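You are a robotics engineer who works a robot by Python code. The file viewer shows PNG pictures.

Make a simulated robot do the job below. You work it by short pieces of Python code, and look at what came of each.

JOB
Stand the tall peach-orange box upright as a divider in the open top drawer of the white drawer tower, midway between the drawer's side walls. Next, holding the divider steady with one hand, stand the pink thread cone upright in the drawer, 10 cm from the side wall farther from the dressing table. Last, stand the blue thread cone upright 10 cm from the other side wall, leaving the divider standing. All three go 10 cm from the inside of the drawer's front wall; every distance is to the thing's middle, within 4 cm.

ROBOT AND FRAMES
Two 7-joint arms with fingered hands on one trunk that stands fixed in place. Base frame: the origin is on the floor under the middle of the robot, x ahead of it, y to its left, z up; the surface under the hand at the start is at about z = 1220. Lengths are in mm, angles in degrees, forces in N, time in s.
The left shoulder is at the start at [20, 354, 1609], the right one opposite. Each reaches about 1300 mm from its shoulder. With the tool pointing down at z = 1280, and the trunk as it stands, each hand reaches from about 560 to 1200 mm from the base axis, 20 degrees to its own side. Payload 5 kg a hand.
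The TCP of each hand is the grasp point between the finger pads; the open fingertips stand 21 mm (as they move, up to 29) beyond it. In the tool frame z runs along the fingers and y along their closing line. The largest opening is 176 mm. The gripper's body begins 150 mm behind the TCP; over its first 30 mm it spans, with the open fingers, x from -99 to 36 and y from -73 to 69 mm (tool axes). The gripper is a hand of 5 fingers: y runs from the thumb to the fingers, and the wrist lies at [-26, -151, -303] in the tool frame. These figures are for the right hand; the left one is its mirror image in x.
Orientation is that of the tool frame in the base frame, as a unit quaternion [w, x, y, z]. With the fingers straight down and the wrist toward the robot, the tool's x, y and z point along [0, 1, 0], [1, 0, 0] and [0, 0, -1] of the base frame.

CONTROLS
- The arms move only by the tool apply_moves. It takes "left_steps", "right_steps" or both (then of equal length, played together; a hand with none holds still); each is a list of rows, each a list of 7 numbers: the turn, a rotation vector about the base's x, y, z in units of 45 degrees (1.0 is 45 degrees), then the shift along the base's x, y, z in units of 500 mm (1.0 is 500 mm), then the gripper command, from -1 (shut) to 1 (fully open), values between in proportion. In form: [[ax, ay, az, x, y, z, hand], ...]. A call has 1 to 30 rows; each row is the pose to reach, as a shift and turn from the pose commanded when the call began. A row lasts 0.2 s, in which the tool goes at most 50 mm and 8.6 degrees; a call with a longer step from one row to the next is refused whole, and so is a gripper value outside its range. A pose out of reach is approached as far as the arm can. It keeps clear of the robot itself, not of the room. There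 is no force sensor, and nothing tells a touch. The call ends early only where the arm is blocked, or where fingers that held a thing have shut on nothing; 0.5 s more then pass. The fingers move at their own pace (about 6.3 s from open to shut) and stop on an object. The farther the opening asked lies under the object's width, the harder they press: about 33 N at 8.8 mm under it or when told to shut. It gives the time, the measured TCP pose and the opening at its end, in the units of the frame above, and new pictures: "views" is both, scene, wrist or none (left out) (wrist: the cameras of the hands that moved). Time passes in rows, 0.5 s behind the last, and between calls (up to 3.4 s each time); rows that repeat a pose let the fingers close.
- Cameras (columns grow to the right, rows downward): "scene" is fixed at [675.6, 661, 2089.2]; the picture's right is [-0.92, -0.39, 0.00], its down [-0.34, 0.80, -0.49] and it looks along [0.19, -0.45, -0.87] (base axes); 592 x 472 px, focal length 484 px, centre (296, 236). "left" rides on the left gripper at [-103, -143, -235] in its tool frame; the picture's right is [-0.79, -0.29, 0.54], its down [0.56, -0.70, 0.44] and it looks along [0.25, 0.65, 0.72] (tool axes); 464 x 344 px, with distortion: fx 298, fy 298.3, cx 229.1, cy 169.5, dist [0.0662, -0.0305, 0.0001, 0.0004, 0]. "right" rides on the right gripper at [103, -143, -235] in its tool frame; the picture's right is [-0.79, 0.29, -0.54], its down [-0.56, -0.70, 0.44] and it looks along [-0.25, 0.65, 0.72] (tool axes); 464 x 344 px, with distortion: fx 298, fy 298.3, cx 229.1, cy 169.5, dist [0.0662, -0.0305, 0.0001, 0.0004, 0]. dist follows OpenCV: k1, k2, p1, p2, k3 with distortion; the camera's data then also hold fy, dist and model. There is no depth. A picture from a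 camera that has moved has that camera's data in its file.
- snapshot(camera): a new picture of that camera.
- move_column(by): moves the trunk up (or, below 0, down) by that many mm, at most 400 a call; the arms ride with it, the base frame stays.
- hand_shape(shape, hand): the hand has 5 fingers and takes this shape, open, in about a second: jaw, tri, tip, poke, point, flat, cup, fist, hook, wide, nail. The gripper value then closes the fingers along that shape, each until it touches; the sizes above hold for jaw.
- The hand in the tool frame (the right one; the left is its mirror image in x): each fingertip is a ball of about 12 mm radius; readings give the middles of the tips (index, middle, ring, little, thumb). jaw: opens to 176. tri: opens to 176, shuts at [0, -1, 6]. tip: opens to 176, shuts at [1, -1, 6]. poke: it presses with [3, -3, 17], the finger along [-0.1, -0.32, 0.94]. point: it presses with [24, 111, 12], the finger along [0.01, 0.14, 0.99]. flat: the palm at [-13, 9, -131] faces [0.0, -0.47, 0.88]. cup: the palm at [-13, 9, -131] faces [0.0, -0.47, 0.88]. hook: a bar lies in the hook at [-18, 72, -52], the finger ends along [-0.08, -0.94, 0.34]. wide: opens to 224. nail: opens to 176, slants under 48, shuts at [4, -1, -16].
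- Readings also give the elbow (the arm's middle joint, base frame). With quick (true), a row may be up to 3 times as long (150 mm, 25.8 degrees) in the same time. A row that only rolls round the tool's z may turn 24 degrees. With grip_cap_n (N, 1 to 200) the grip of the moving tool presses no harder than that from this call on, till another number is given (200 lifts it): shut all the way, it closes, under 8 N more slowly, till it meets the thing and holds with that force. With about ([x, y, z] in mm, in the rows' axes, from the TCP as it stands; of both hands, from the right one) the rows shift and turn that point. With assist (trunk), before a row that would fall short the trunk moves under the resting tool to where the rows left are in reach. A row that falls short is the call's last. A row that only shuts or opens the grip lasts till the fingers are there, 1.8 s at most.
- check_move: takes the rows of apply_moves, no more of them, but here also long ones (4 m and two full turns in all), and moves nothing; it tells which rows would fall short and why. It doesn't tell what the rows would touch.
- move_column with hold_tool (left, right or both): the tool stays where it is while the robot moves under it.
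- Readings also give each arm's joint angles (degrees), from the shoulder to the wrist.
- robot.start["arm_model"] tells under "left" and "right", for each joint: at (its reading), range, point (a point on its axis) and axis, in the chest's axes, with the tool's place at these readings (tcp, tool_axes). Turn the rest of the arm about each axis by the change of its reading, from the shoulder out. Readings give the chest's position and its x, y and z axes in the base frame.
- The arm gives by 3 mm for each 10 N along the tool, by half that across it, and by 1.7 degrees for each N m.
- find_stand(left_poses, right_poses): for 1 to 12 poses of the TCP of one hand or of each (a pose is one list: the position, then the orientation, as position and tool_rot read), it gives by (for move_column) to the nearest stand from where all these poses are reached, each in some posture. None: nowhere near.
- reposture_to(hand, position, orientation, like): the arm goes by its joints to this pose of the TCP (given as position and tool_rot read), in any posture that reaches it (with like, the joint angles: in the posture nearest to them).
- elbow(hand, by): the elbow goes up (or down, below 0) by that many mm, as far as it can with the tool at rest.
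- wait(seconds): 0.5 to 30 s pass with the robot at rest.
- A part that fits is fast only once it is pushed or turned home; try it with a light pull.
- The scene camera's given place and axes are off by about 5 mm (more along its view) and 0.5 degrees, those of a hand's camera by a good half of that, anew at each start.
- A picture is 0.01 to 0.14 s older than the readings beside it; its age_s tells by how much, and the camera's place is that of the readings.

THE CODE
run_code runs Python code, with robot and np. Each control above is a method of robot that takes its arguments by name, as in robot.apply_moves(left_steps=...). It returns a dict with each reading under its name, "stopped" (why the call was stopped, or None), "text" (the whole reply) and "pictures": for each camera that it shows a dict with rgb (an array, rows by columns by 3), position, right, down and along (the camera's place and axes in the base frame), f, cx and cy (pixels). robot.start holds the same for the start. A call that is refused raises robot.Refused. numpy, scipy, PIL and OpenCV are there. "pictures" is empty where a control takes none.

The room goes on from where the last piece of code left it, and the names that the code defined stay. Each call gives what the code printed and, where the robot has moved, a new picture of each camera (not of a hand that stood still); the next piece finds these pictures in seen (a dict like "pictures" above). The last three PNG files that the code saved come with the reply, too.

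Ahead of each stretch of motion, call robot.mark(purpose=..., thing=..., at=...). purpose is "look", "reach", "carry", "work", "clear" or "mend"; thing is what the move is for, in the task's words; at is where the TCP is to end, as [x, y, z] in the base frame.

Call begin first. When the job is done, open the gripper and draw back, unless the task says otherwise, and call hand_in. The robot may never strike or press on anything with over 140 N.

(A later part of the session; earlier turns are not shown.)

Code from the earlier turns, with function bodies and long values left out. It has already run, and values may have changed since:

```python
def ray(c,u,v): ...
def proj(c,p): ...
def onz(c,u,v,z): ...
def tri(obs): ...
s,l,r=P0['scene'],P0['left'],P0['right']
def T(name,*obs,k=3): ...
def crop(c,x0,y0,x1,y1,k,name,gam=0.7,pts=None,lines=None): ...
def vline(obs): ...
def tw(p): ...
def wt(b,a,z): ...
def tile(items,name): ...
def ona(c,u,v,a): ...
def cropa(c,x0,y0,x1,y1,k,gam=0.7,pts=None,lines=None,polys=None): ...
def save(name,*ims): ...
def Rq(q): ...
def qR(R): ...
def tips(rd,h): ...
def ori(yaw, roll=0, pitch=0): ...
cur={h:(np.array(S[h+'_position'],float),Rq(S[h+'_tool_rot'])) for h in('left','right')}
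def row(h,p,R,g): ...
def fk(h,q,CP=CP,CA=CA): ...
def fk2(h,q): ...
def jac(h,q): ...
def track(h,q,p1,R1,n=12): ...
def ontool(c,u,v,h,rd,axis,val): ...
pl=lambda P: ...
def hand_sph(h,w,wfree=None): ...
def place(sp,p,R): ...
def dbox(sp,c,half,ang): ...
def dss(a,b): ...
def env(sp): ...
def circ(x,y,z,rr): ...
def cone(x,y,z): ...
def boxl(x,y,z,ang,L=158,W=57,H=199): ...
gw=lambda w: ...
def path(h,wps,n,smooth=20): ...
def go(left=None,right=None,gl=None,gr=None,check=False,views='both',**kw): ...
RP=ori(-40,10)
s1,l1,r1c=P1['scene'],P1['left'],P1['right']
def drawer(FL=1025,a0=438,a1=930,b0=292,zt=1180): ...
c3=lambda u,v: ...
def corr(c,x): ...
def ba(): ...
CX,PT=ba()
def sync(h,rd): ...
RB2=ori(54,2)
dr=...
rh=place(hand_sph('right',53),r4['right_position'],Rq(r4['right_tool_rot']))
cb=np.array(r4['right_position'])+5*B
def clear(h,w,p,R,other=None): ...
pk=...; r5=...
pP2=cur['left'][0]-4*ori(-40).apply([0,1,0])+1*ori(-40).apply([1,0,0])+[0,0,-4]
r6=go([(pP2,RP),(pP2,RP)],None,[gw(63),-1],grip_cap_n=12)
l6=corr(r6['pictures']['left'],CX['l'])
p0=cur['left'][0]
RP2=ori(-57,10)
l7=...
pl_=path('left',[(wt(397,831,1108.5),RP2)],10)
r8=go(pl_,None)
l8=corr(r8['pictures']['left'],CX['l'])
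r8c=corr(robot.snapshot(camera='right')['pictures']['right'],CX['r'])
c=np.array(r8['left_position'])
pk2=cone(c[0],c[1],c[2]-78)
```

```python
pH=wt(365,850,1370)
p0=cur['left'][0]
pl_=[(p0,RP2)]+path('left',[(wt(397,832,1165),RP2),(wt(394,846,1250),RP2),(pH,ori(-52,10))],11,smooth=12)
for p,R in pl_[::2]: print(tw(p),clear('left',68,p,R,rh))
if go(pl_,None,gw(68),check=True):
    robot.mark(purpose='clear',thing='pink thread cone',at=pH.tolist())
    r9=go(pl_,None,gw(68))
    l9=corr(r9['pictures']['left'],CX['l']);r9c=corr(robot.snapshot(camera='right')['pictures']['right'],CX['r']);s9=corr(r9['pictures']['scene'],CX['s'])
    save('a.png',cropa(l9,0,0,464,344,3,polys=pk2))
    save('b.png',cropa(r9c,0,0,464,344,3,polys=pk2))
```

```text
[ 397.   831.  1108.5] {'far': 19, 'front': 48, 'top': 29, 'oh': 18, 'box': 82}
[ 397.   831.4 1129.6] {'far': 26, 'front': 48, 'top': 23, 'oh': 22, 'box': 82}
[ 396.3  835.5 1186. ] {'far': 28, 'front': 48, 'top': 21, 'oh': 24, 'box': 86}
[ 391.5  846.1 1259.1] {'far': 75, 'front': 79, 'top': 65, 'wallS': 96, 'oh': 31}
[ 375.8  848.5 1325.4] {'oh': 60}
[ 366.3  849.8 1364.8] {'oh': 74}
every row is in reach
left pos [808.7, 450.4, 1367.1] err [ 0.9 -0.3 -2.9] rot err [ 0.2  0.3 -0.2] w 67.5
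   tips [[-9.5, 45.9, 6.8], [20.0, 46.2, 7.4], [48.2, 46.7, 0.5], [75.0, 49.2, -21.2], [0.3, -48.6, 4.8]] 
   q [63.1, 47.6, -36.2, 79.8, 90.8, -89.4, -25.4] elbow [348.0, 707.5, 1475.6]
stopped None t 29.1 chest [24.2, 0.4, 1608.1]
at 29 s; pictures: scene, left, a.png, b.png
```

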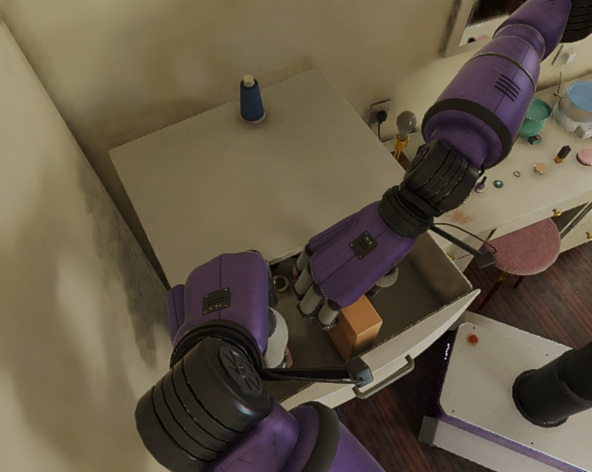

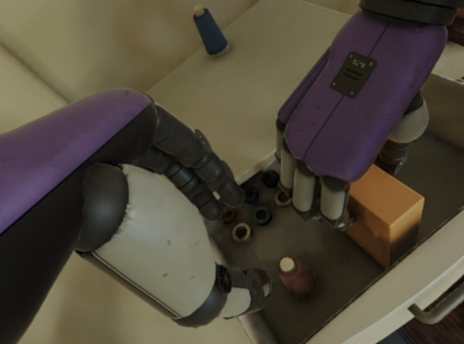

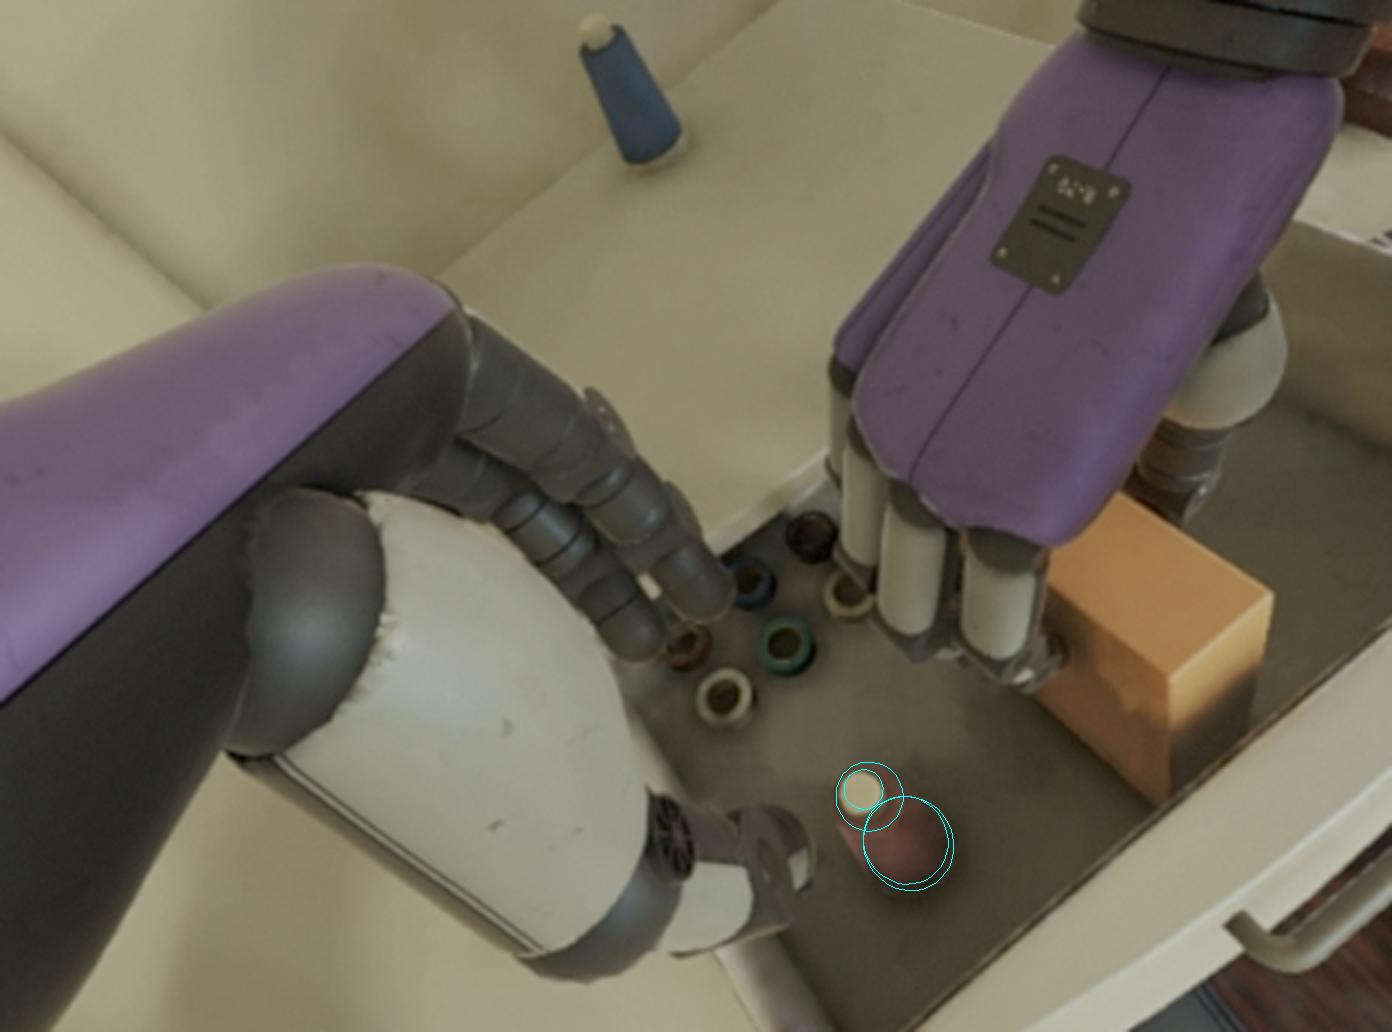

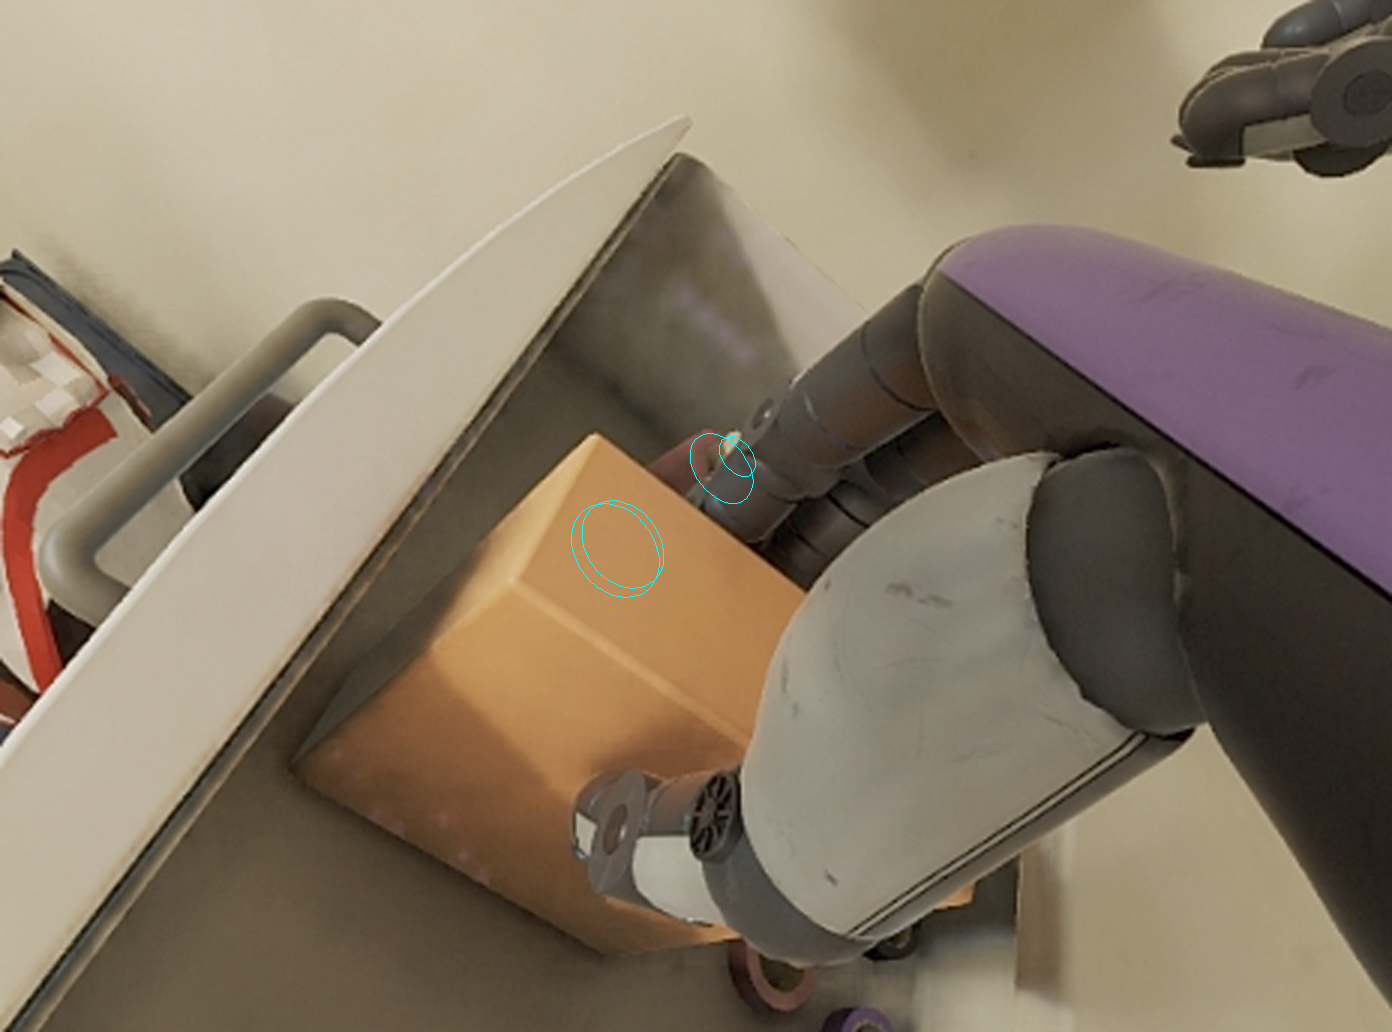

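```python
s0c,l0c,r0c=corr(s,CX['s']),corr(l,CX['l']),corr(r,CX['r']);l1c=corr(l1,CX['l'])
print(vline([(s0c,10,65),(s0c,200,375),(s0c,330,590),(r0c,590,10),(r0c,530,120),(l0c,815,5),(l1c,150,30),(l1c,350,255),(l9,20,143),(l9,200,300)]))
print(tri([(s0c,248.6,78.75),(r0c,228.2,113.4),(l9,594/3,25/3)]))
for z in(720,750,780):
    print(z,[ (onz(s0c,u/3,v/3,z)[:2]@[.702,-.712]).round() for u,v in[(1165,425),(1380,345),(1740,232)]])
lh=place(hand_sph('left',68),r9['left_position'],Rq(r9['left_tool_rot']))
for yaw,roll,pitch in[(10,8,0),(15,10,0),(20,10,0),(20,12,3),(25,12,3),(25,15,0),(25,15,4),(30,15,3)]:
    R=ori(yaw,roll,pitch)
    print(yaw,roll,pitch,clear('right',75,[1090,-51,1301],R))
    go(None,[(wt(392,679,1290),RB2),([1090,-51,1375],R),([1090,-51,1301],R)],check=True)
for roll in(10,15):
  for yaw in(-40,-30,-20,-10,0,10,20):
    print(roll,yaw,[clear('right',68,wt(397,533,z),ori(yaw,roll,3),lh) for z in(1180,1112)])
```

```text
(array([1486.5,  144.1]), array([-0.9,  1.1,  1.9,  0.9,  0.6, -0.2, -3. , -4.3,  2.3,  2. ]))
(array([1092.9,  -53. , 1333.6]), array([1.7, 0.6, 1.6]))
720 [np.float64(963.0), np.float64(979.0), np.float64(975.0)]
750 [np.float64(942.0), np.float64(957.0), np.float64(954.0)]
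780 [np.float64(921.0), np.float64(936.0), np.float64(932.0)]
10 8 0 {'top': 61, 'wallB': 25}
right hand would fall short: row 2 (row 2: the arm is stretched; short by 5.0 mm and 0.0 degrees; another posture of the arm reaches the last pose; with assist the robot looks for a place from which the rows are in reach)
15 10 0 {'top': 60, 'wallB': 30}
every row is in reach
20 10 0 {'top': 60, 'wallB': 34}
every row is in reach
20 12 3 {'top': 62, 'wallB': 39}
every row is in reach
25 12 3 {'top': 62, 'wallB': 42}
every row is in reach
25 15 0 {'top': 59, 'wallB': 44}
right hand would fall short: row 2 (row 2: joint 7 at its end (1 is at the shoulder); short by 10.0 mm and 0.0 degrees; another posture of the arm reaches the last pose; with assist the robot looks for a place from which the rows are in reach)
25 15 4 {'top': 61, 'wallB': 46}
every row is in reach
30 15 3 {'top': 62, 'wallB': 49}
right hand would fall short: row 2, 3 (row 2: joint 7 at its end (1 is at the shoulder); short by 15.0 mm and 1.0 degrees; another posture of the arm reaches the last pose; with assist the robot looks for a place from which the rows are in reach)
10 -40 [{'near': 31, 'front': 46, 'top': 37, 'box': 83}, {'near': 12, 'front': 36, 'top': 39, 'box': 55}]
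10 -30 [{'near': 37, 'front': 46, 'top': 36, 'box': 73}, {'near': 20, 'front': 34, 'top': 33, 'box': 50}]
10 -20 [{'near': 44, 'front': 47, 'top': 35, 'box': 63}, {'near': 31, 'front': 33, 'top': 30, 'box': 45}]
10 -10 [{'near': 54, 'front': 50, 'top': 35, 'box': 54}, {'near': 44, 'front': 33, 'top': 30, 'box': 41}]
10 0 [{'near': 53, 'front': 55, 'top': 37, 'box': 45}, {'near': 53, 'front': 35, 'top': 28, 'box': 39}]
10 10 [{'near': 48, 'front': 60, 'top': 36, 'box': 39}, {'near': 48, 'front': 38, 'top': 28, 'box': 38}]
10 20 [{'near': 43, 'front': 66, 'top': 37, 'box': 34}, {'near': 42, 'front': 43, 'top': 32, 'box': 34}]
15 -40 [{'near': 37, 'front': 46, 'top': 37, 'box': 74}, {'near': 15, 'front': 36, 'top': 38, 'box': 42}]
15 -30 [{'near': 43, 'front': 46, 'top': 37, 'box': 67}, {'near': 24, 'front': 32, 'top': 33, 'box': 39}]
15 -20 [{'near': 51, 'front': 47, 'top': 38, 'box': 58}, {'near': 35, 'front': 30, 'top': 31, 'box': 34}]
15 -10 [{'near': 60, 'front': 50, 'top': 38, 'box': 49}, {'near': 47, 'front': 29, 'top': 31, 'box': 31}]
15 0 [{'near': 53, 'front': 53, 'top': 41, 'box': 42}, {'near': 53, 'front': 30, 'top': 32, 'box': 30}]
15 10 [{'near': 47, 'front': 58, 'top': 41, 'box': 36}, {'near': 47, 'front': 32, 'top': 34, 'box': 30}]
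15 20 [{'near': 43, 'front': 64, 'top': 43, 'box': 32}, {'near': 43, 'front': 36, 'top': 38, 'box': 32}]
at 29 s; pictures: scene
```

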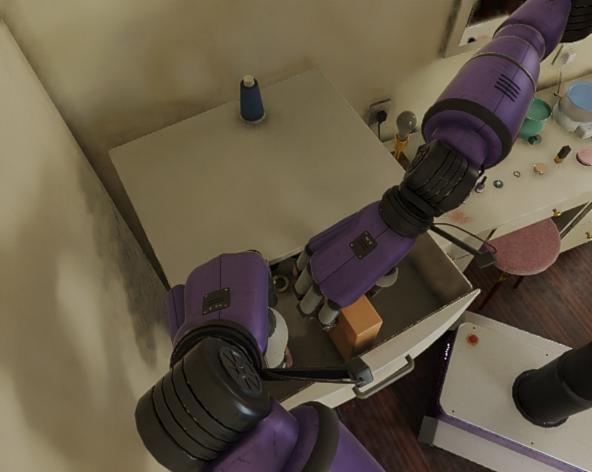

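```python
RC=ori(20,12,3);bc=np.array([1092,-52.7,1301.])
pC=bc+3*ori(20).apply([1,0,0])-0.5*ori(20).apply([0,1,0])
p0=cur['right'][0]
pr=path('right',[(p0+[0,0,115],RB2),(wt(760,640,1380),ori(27,10,3)),([pC[0],pC[1],1372],RC)],23,smooth=16)
g=[gw(90)]*12+[gw(80)]*11
for p,R in pr[1::2]:
    sp=place(hand_sph('right',90),p,R)
    print(tw(p),clear('right',90,p,R,lh),round(dbox(sp,[1092,-52.7,1277],[20,20,57],0)))
if go(None,pr,None,g,check=True):
    robot.mark(purpose='clear',thing='tall peach-orange box',at=(p0+[0,0,115]).tolist())
    r10=go(None,[(p0,RB2)],None,gw(90),views='wrist')
    if r10['right_gripper_width']>82 and not r10['stopped']:
        robot.mark(purpose='reach',thing='blue thread cone',at=pC.tolist())
        r11=go(None,pr,None,g)
        s11,r11c=corr(r11['pictures']['scene'],CX['s']),corr(r11['pictures']['right'],CX['r']);l11=corr(robot.snapshot(camera='left')['pictures']['left'],CX['l'])
        bl=cone(1092,-52.7,1222)
        save('a.png',cropa(r11c,0,0,464,344,3,polys=bl))
        save('b.png',cropa(l11,0,0,464,344,3,polys=bl+pk2,lines=boxl(cb[0],cb[1],1032,-37.6,H=198)))
```

```text
[ 391.   679.  1194.7] {'front': 75, 'top': 59, 'oh': 71, 'box': 12} 387
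[ 391.   679.  1228.9] {'front': 83, 'top': 67, 'oh': 58, 'box': 15} 390
[ 392.5  678.8 1281.9] {'top': 99, 'oh': 33, 'box': 40} 399
[ 444.6  673.3 1309.9] {'top': 89, 'oh': 48, 'box': 64} 351
[ 523.2  665.  1327.4] {'top': 89, 'oh': 95, 'box': 90} 268
[ 606.4  656.2 1345.9] {} 185
[ 688.   647.6 1364. ] {} 114
[ 762.2  639.8 1378.4] {} 69
[ 824.3  633.2 1376.2] {} 43
[ 868.6  628.5 1373.5] {'wallB': 64} 32
[ 891.6  626.  1372.2] {'wallB': 40} 32
every row is in reach
right pos [722.8, 300.8, 1182.6] err [-1.3  1.4 -0.4] rot err [ 0.3 -0.  -0.2] w 88.3
   tips [[10.1, 56.7, 6.7], [-19.1, 56.3, 7.1], [-48.6, 58.8, 0.0], [-73.6, 60.6, -22.3], [-0.1, -59.1, 5.3]] 
   q [81.7, -4.5, -93.1, 74.9, -119.3, 53.5, -146.7] elbow [508.4, -278.1, 1535.3]
stopped None t 31.1 chest [24.5, 0.5, 1608.1]
right pos [1089.6, -49.7, 1370.3] err [-0.9  0.4 -1.7] rot err [0.1 0.3 0.1] w 80.0
   tips [[9.3, 51.8, 6.7], [-19.8, 51.9, 5.9], [-47.6, 53.0, 0.8], [-73.9, 57.5, -21.2], [0.1, -54.6, 5.1]] 
   q [94.7, 2.1, -89.9, 41.0, -112.0, 59.0, -159.3] elbow [518.4, -336.4, 1650.4]
stopped None t 36.8 chest [23.4, 0.3, 1606.2]
at 37 s; pictures: scene, right, a.png, b.png
```

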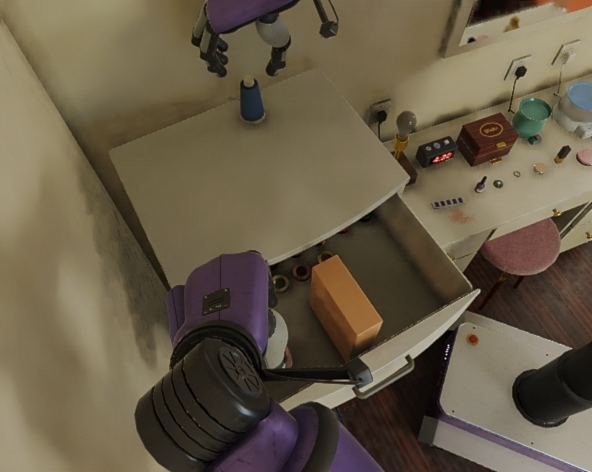

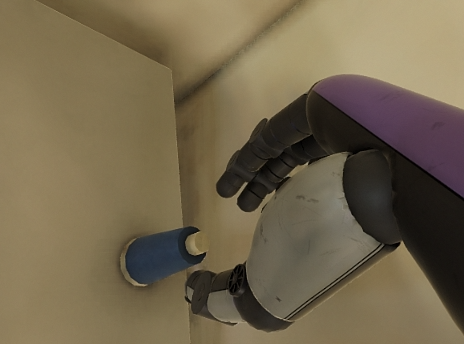

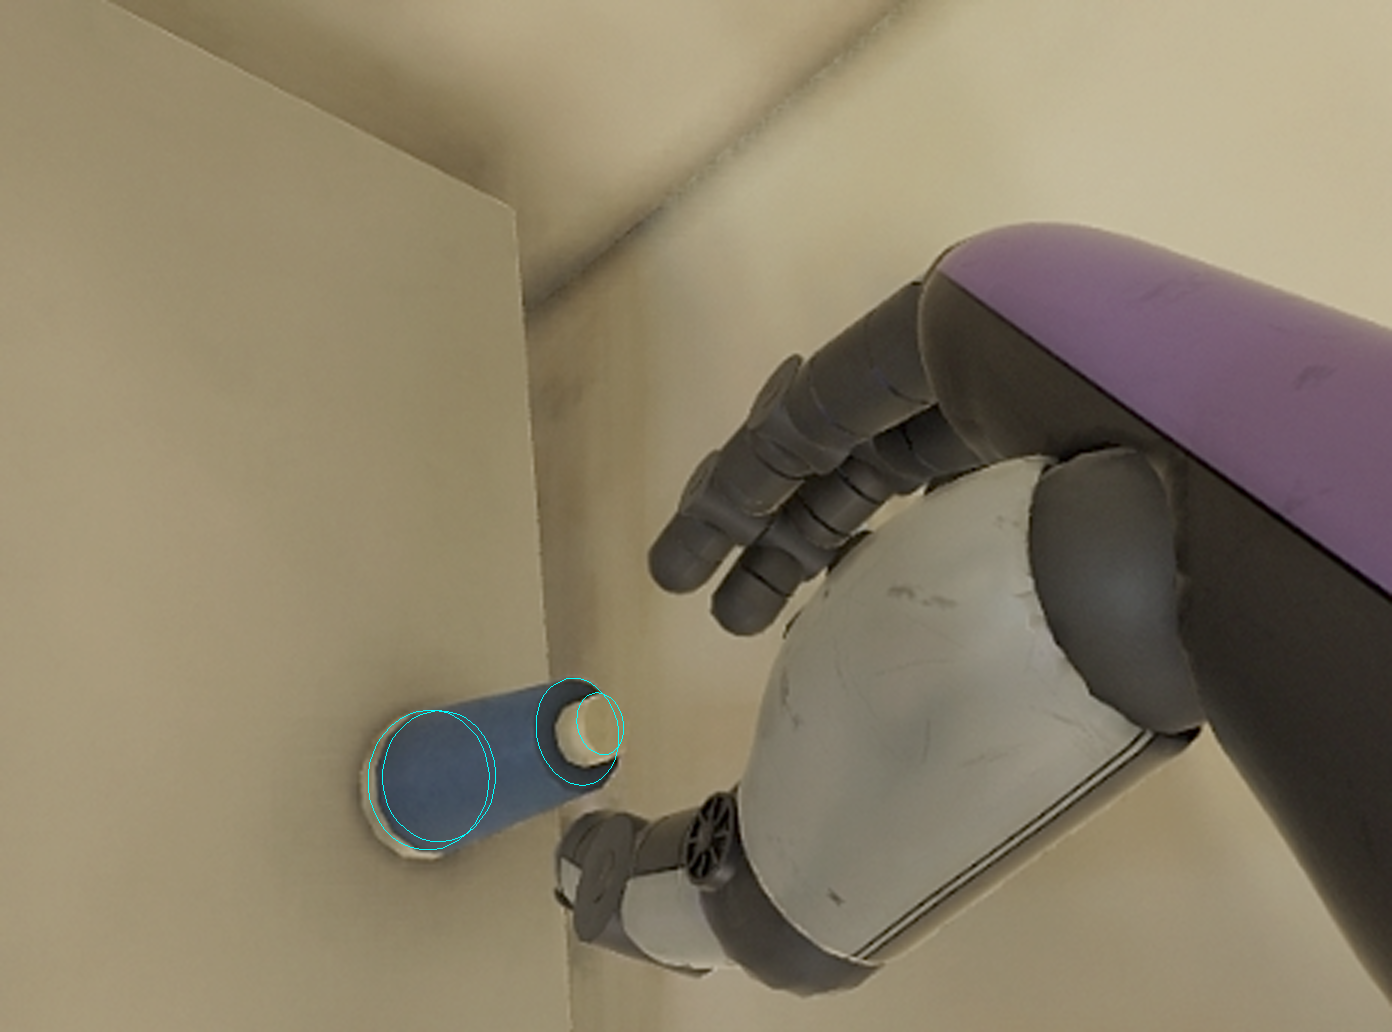

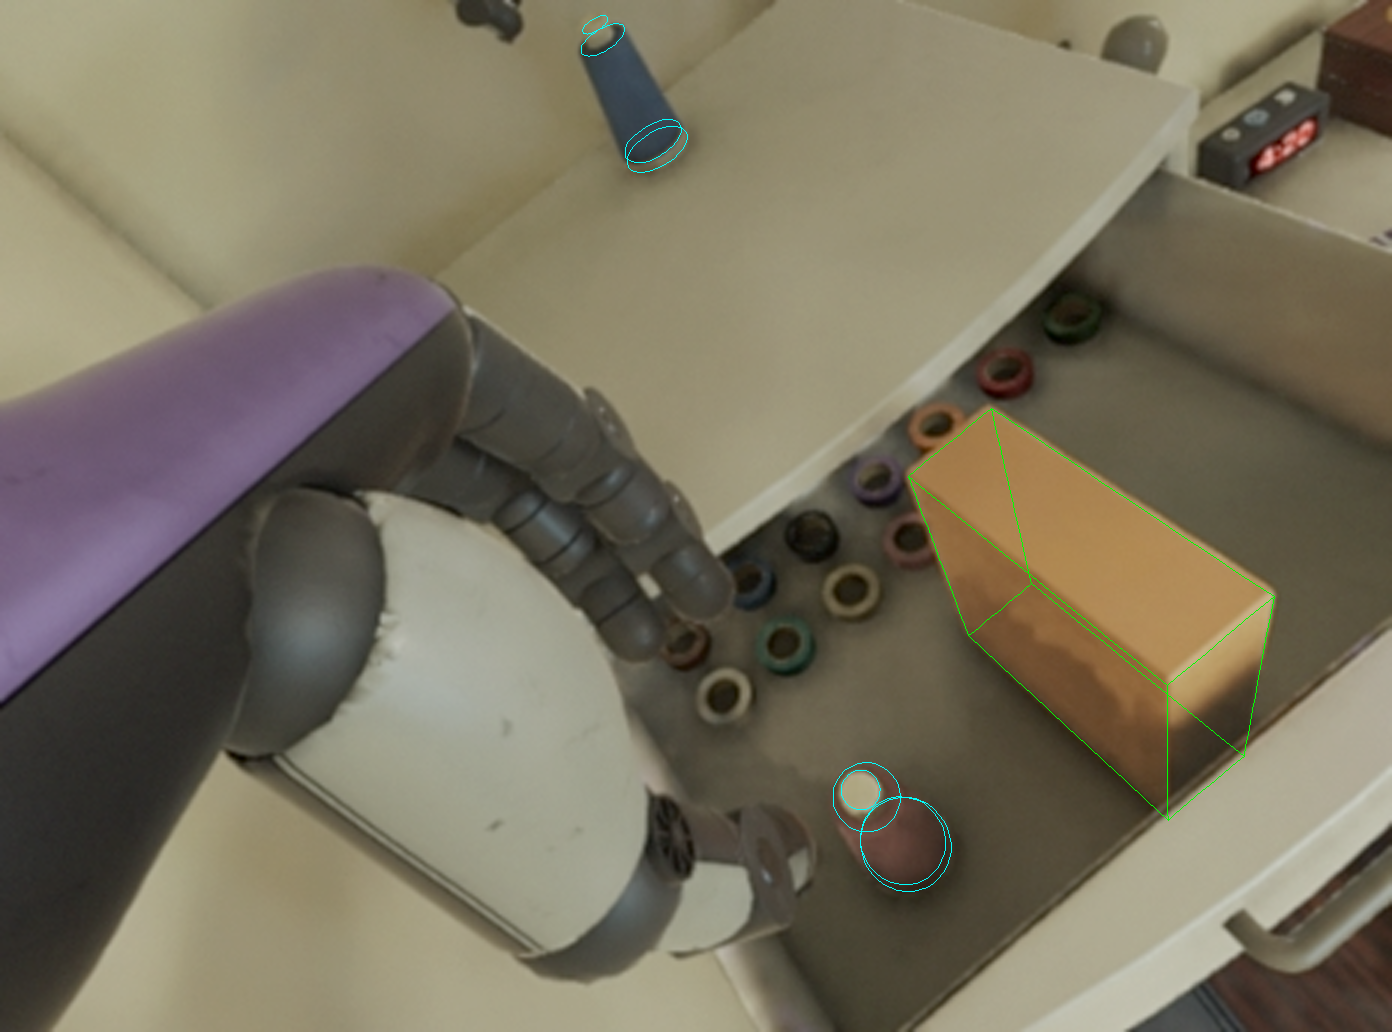

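```python
bc=np.array([1090.5,-53,1299.5]);pC=bc+2.5*ori(20).apply([1,0,0])-0.5*ori(20).apply([0,1,0])
pr=path('right',[(pC,RC)],7)
g=[gw(w) for w in(80,80,80,76,72,68,64)]
if go(None,pr,None,g,check=True):
    r12=go(None,pr+[pr[-1]],None,g+[-1],grip_cap_n=12)
    s12,r12c=corr(r12['pictures']['scene'],CX['s']),corr(r12['pictures']['right'],CX['r'])
    bl=cone(1090.5,-53,1222)
    save('a.png',cropa(r12c,120,140,320,344,4,polys=bl,pts=tips(r12,'right')),cropa(s12,190,30,310,140,7,polys=bl))
```

```text
every row is in reach
right pos [1089.1, -52.4, 1298.3] err [-0.1 -1.6 -1.2] rot err [0.1 0.3 0.3] w 38.2
   tips [[11.4, 30.9, 6.7], [-19.0, 28.4, 5.9], [-46.9, 24.8, -0.5], [-74.3, 27.8, -21.8], [0.0, -33.6, 5.0]] 
   q [90.8, 3.1, -92.2, 43.0, -114.6, 55.1, -156.0] elbow [522.0, -340.5, 1611.0]
stopped None t 41.2 chest [23.5, 0.1, 1606.2]
at 41 s; pictures: scene, right, a.png
```

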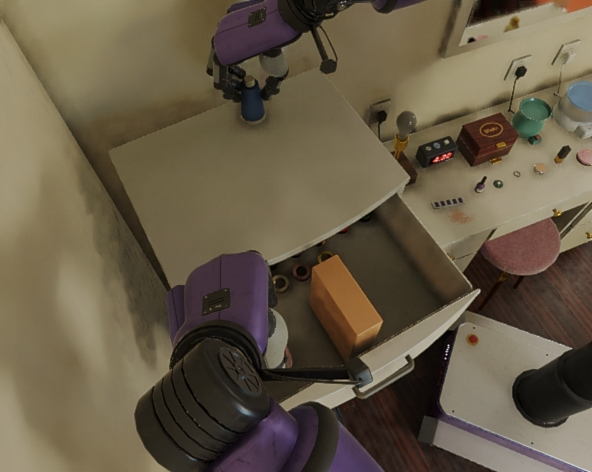

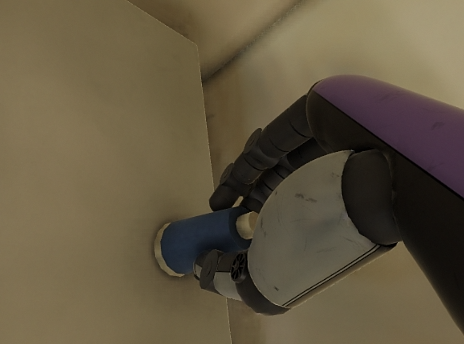

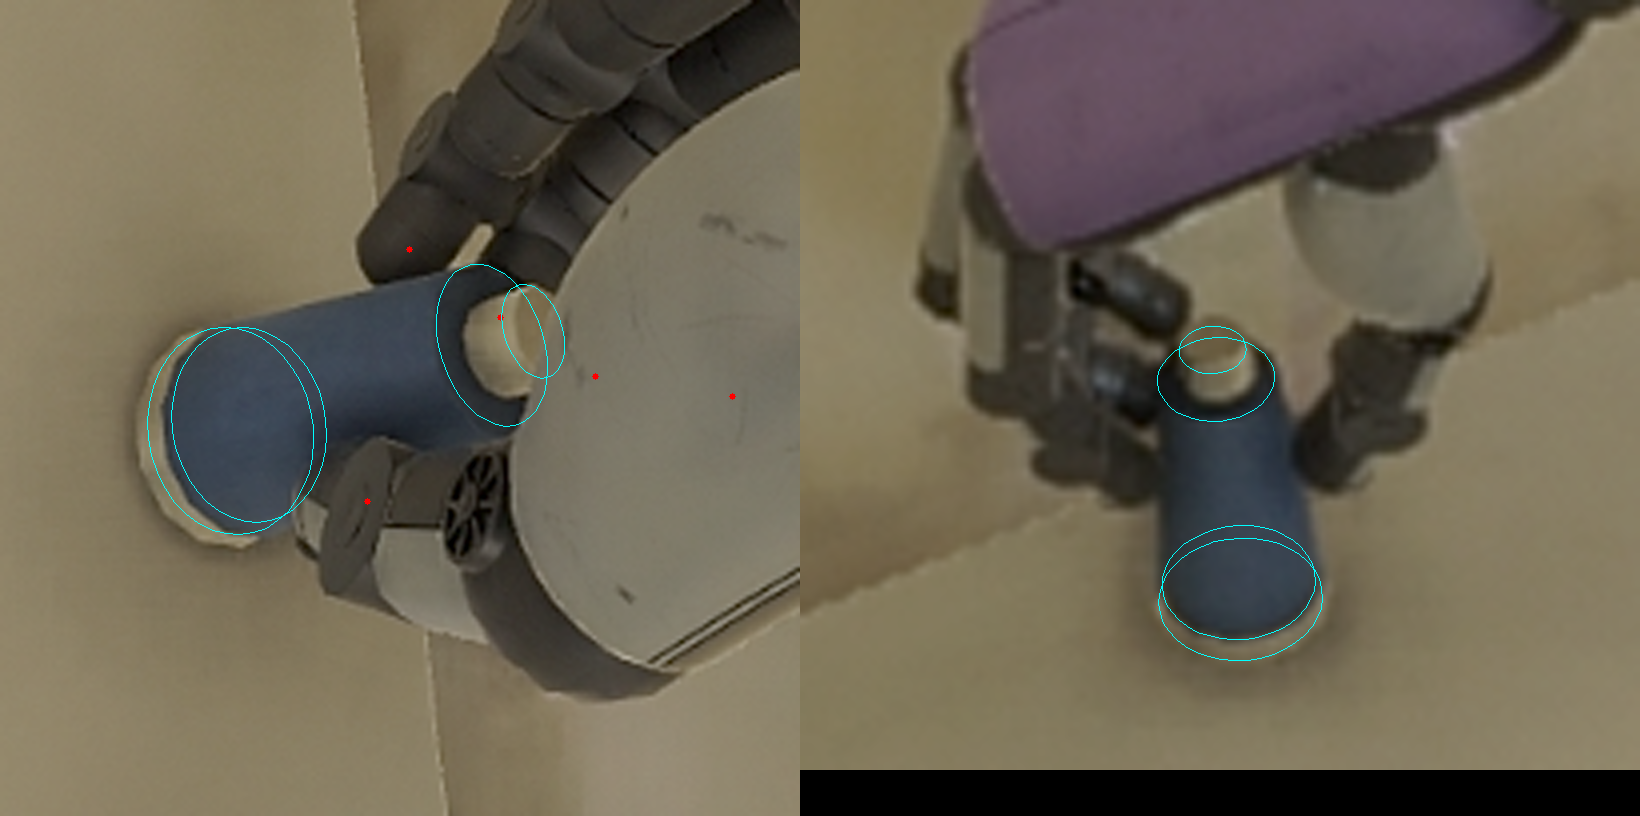

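```python
p0=cur['right'][0];RC2=ori(3,12,3)
pr=path('right',[(p0+[-3,3,44],RC),(wt(450,540,1342),ori(5,12,3)),(wt(396,535,1305),RC2),(wt(396,535,1245),RC2)],21,smooth=15)
for p,R in pr[::2]: print(tw(p),clear('right',38,p,R,lh))
if go(None,pr+[(wt(396,535,1109.5),RC2)],check=True):
    robot.mark(purpose='carry',thing='blue thread cone',at=wt(396,535,1110).tolist())
    r13=go(None,pr)
    s13,r13c=corr(r13['pictures']['scene'],CX['s']),corr(r13['pictures']['right'],CX['r']);l13=corr(robot.snapshot(camera='left')['pictures']['left'],CX['l'])
    c=np.array(r13['right_position']);bl2=cone(c[0],c[1],c[2]-77)
    save('a.png',cropa(r13c,0,0,464,344,3,polys=bl2))
    save('b.png',cropa(l13,264,0,464,220,4,polys=bl2),cropa(s13,300,160,520,380,4,polys=bl2))
```

```text
[ 893.6  624.3 1302.9] {'top': 63, 'wallB': 43}
[ 889.7  624.4 1328.5] {'top': 89, 'wallB': 47}
[ 852.2  617.6 1343.3] {'wallB': 83}
[ 781.5  604.  1343.1] {}
[ 697.4  587.7 1342.8] {}
[ 607.2  570.3 1342.5] {}
[ 519.1  553.3 1342.2] {}
[ 442.7  539.6 1335.4] {}
[ 398.8  535.3 1297.2] {'box': 94}
[ 396.   535.  1258.7] {'near': 91, 'front': 95, 'top': 83, 'box': 73}
[ 396.  535. 1245.] {'near': 82, 'front': 87, 'top': 74, 'box': 67}
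every row is in reach
right pos [641.8, 181.9, 1243.4] err [ 1.6 -0.4 -1.6] rot err [-0.  -0.2  0.2] w 35.4
   tips [[10.4, 31.2, 7.0], [-19.9, 29.2, 7.1], [-47.9, 23.9, 0.2], [-74.3, 27.8, -21.8], [0.0, -33.6, 5.0]] 
   q [88.7, -8.0, -96.1, 93.9, -131.0, 100.5, -87.2] elbow [509.4, -248.8, 1592.9]
stopped None t 45.9 chest [23.7, 0.2, 1605.9]
at 46 s; pictures: scene, right, a.png, b.png
```

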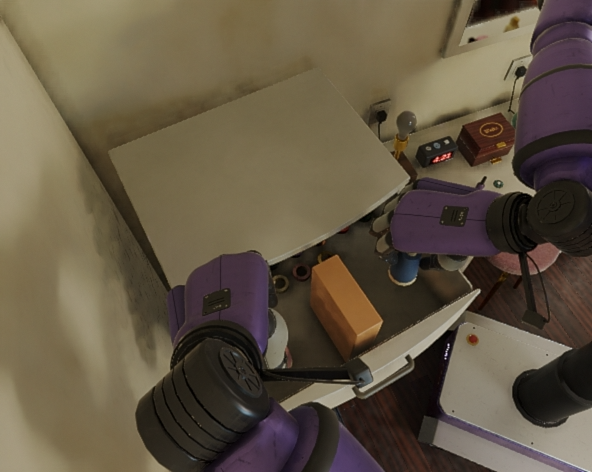

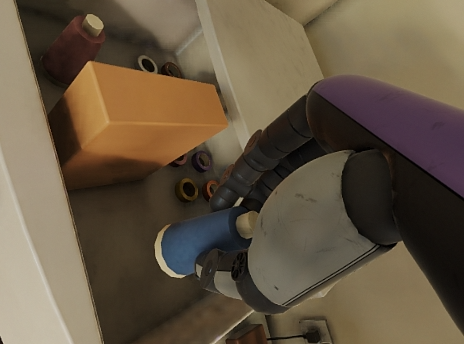

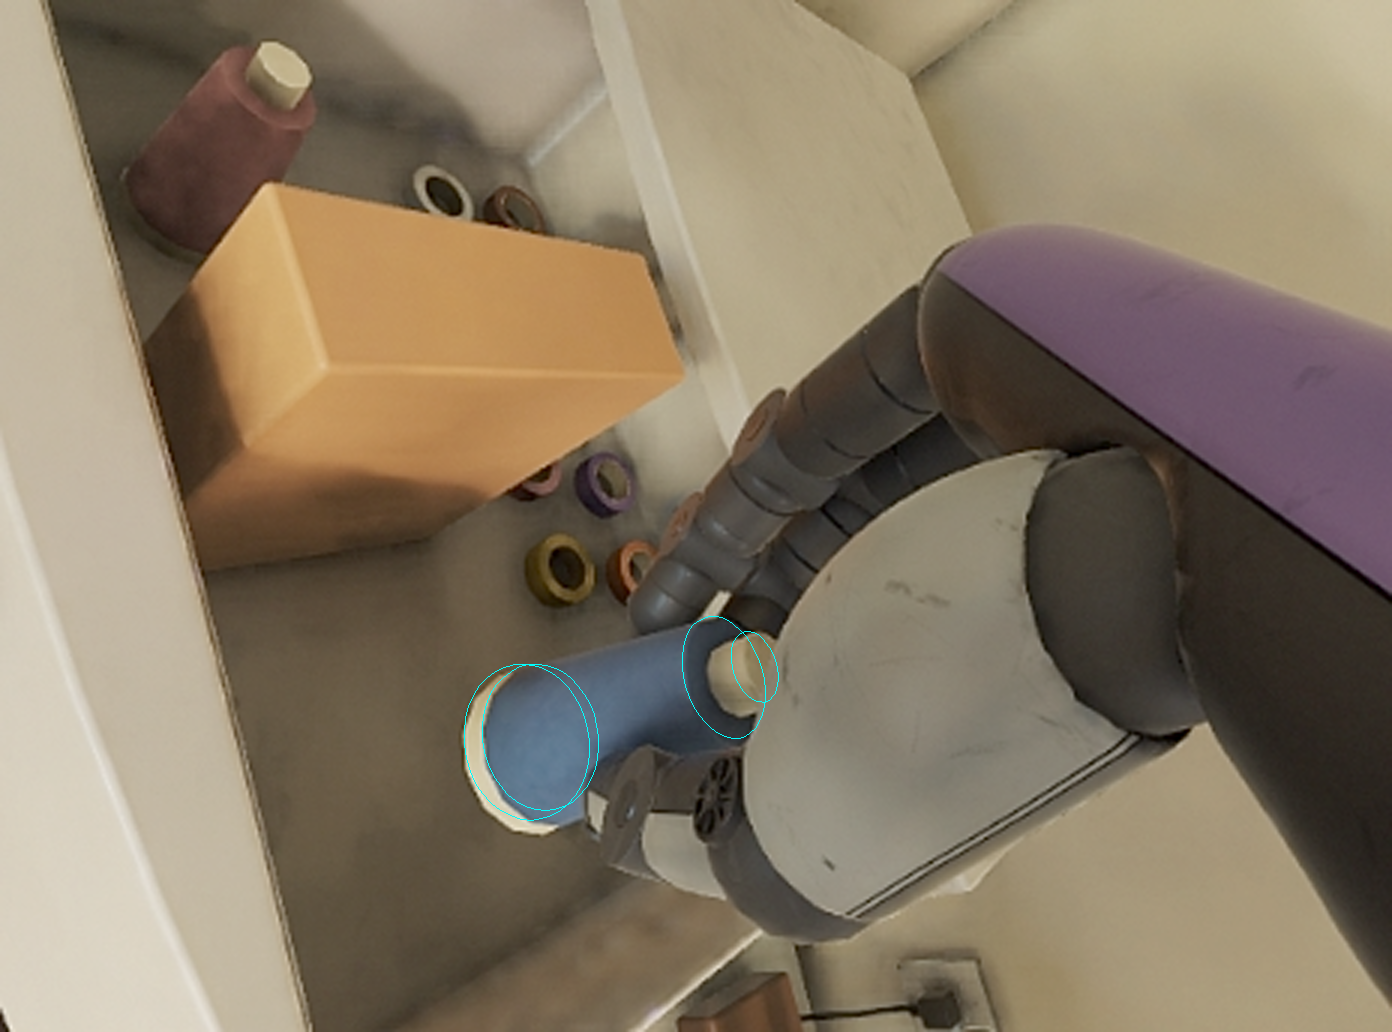

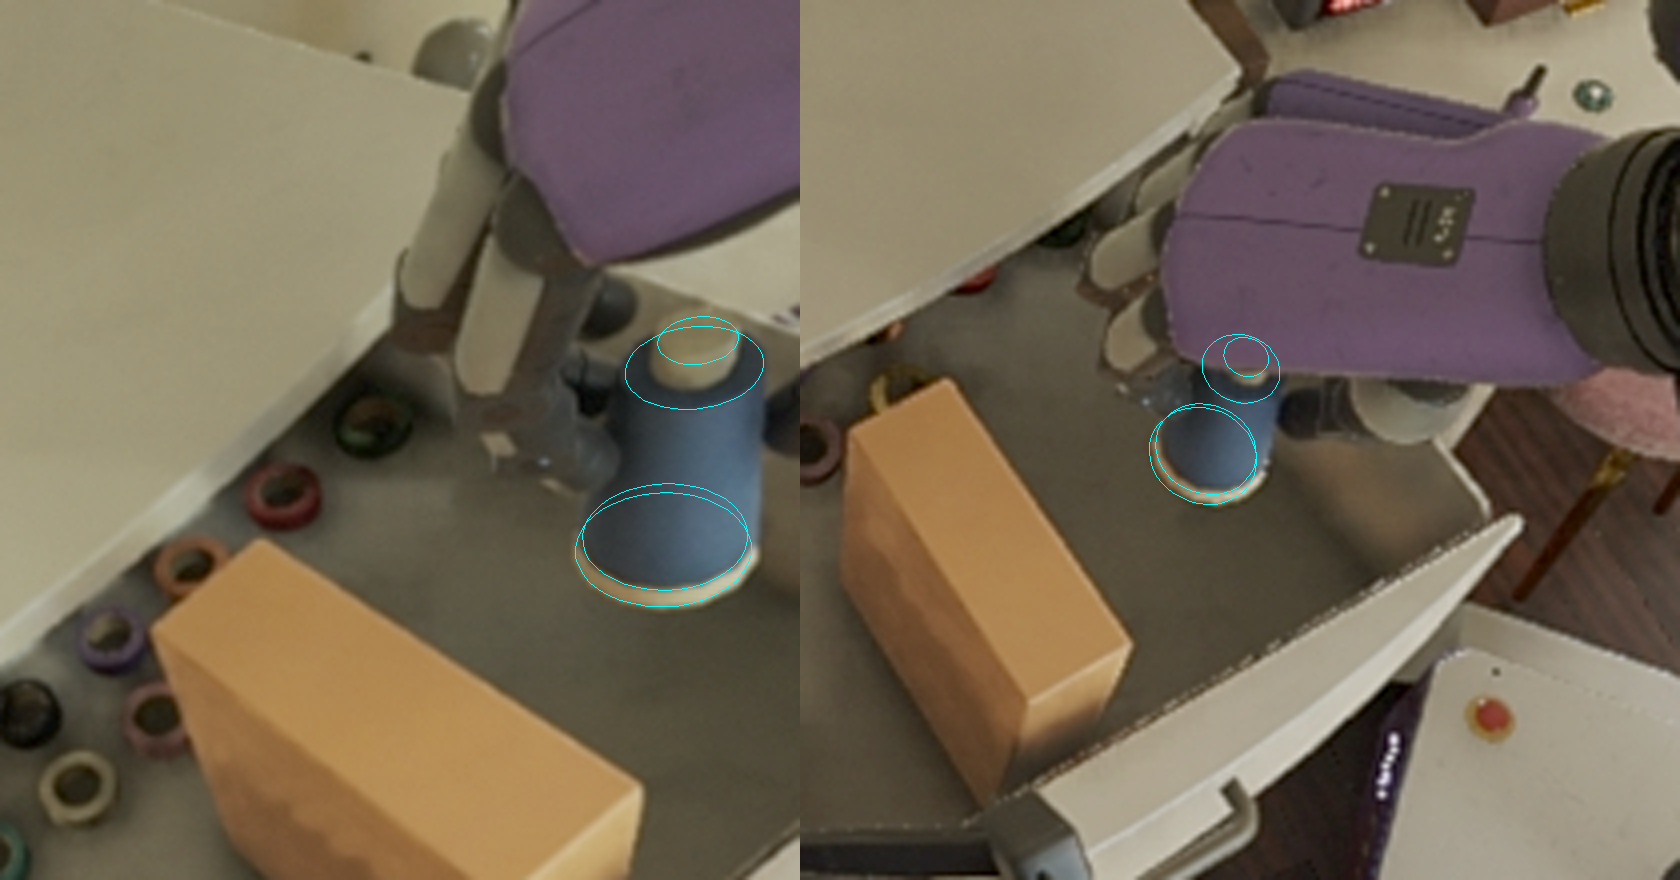

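```python
pr=path('right',[(wt(395,535,1109.5),RC2)],10)
r14=go(None,pr)
s14,r14c=corr(r14['pictures']['scene'],CX['s']),corr(r14['pictures']['right'],CX['r']);l14=corr(robot.snapshot(camera='left')['pictures']['left'],CX['l'])
print(tw(r14['right_position']))
save('a.png',cropa(r13c,130,170,290,330,5,gam=.55),cropa(r14c,130,170,290,330,5,gam=.55))
save('b.png',cropa(l14,264,60,464,280,4),cropa(s14,300,160,520,380,4))
```

```text
right pos [639.3, 182.1, 1110.4] err [-0.1 -0.8  0.9] rot err [ 0.2 -0.2  0.3] w 36.2
   tips [[10.1, 30.6, 6.9], [-19.3, 29.5, 7.5], [-47.9, 23.9, 0.2], [-74.3, 27.8, -21.8], [-1.3, -33.7, 5.5]] 
   q [75.2, -8.1, -99.5, 89.3, -144.5, 97.7, -88.1] elbow [493.2, -248.8, 1477.4]
stopped None t 48.3 chest [23.6, -0.0, 1608.5]
[ 395.4  534.3 1110.4]
at 48 s; pictures: scene, right, a.png, b.png
```

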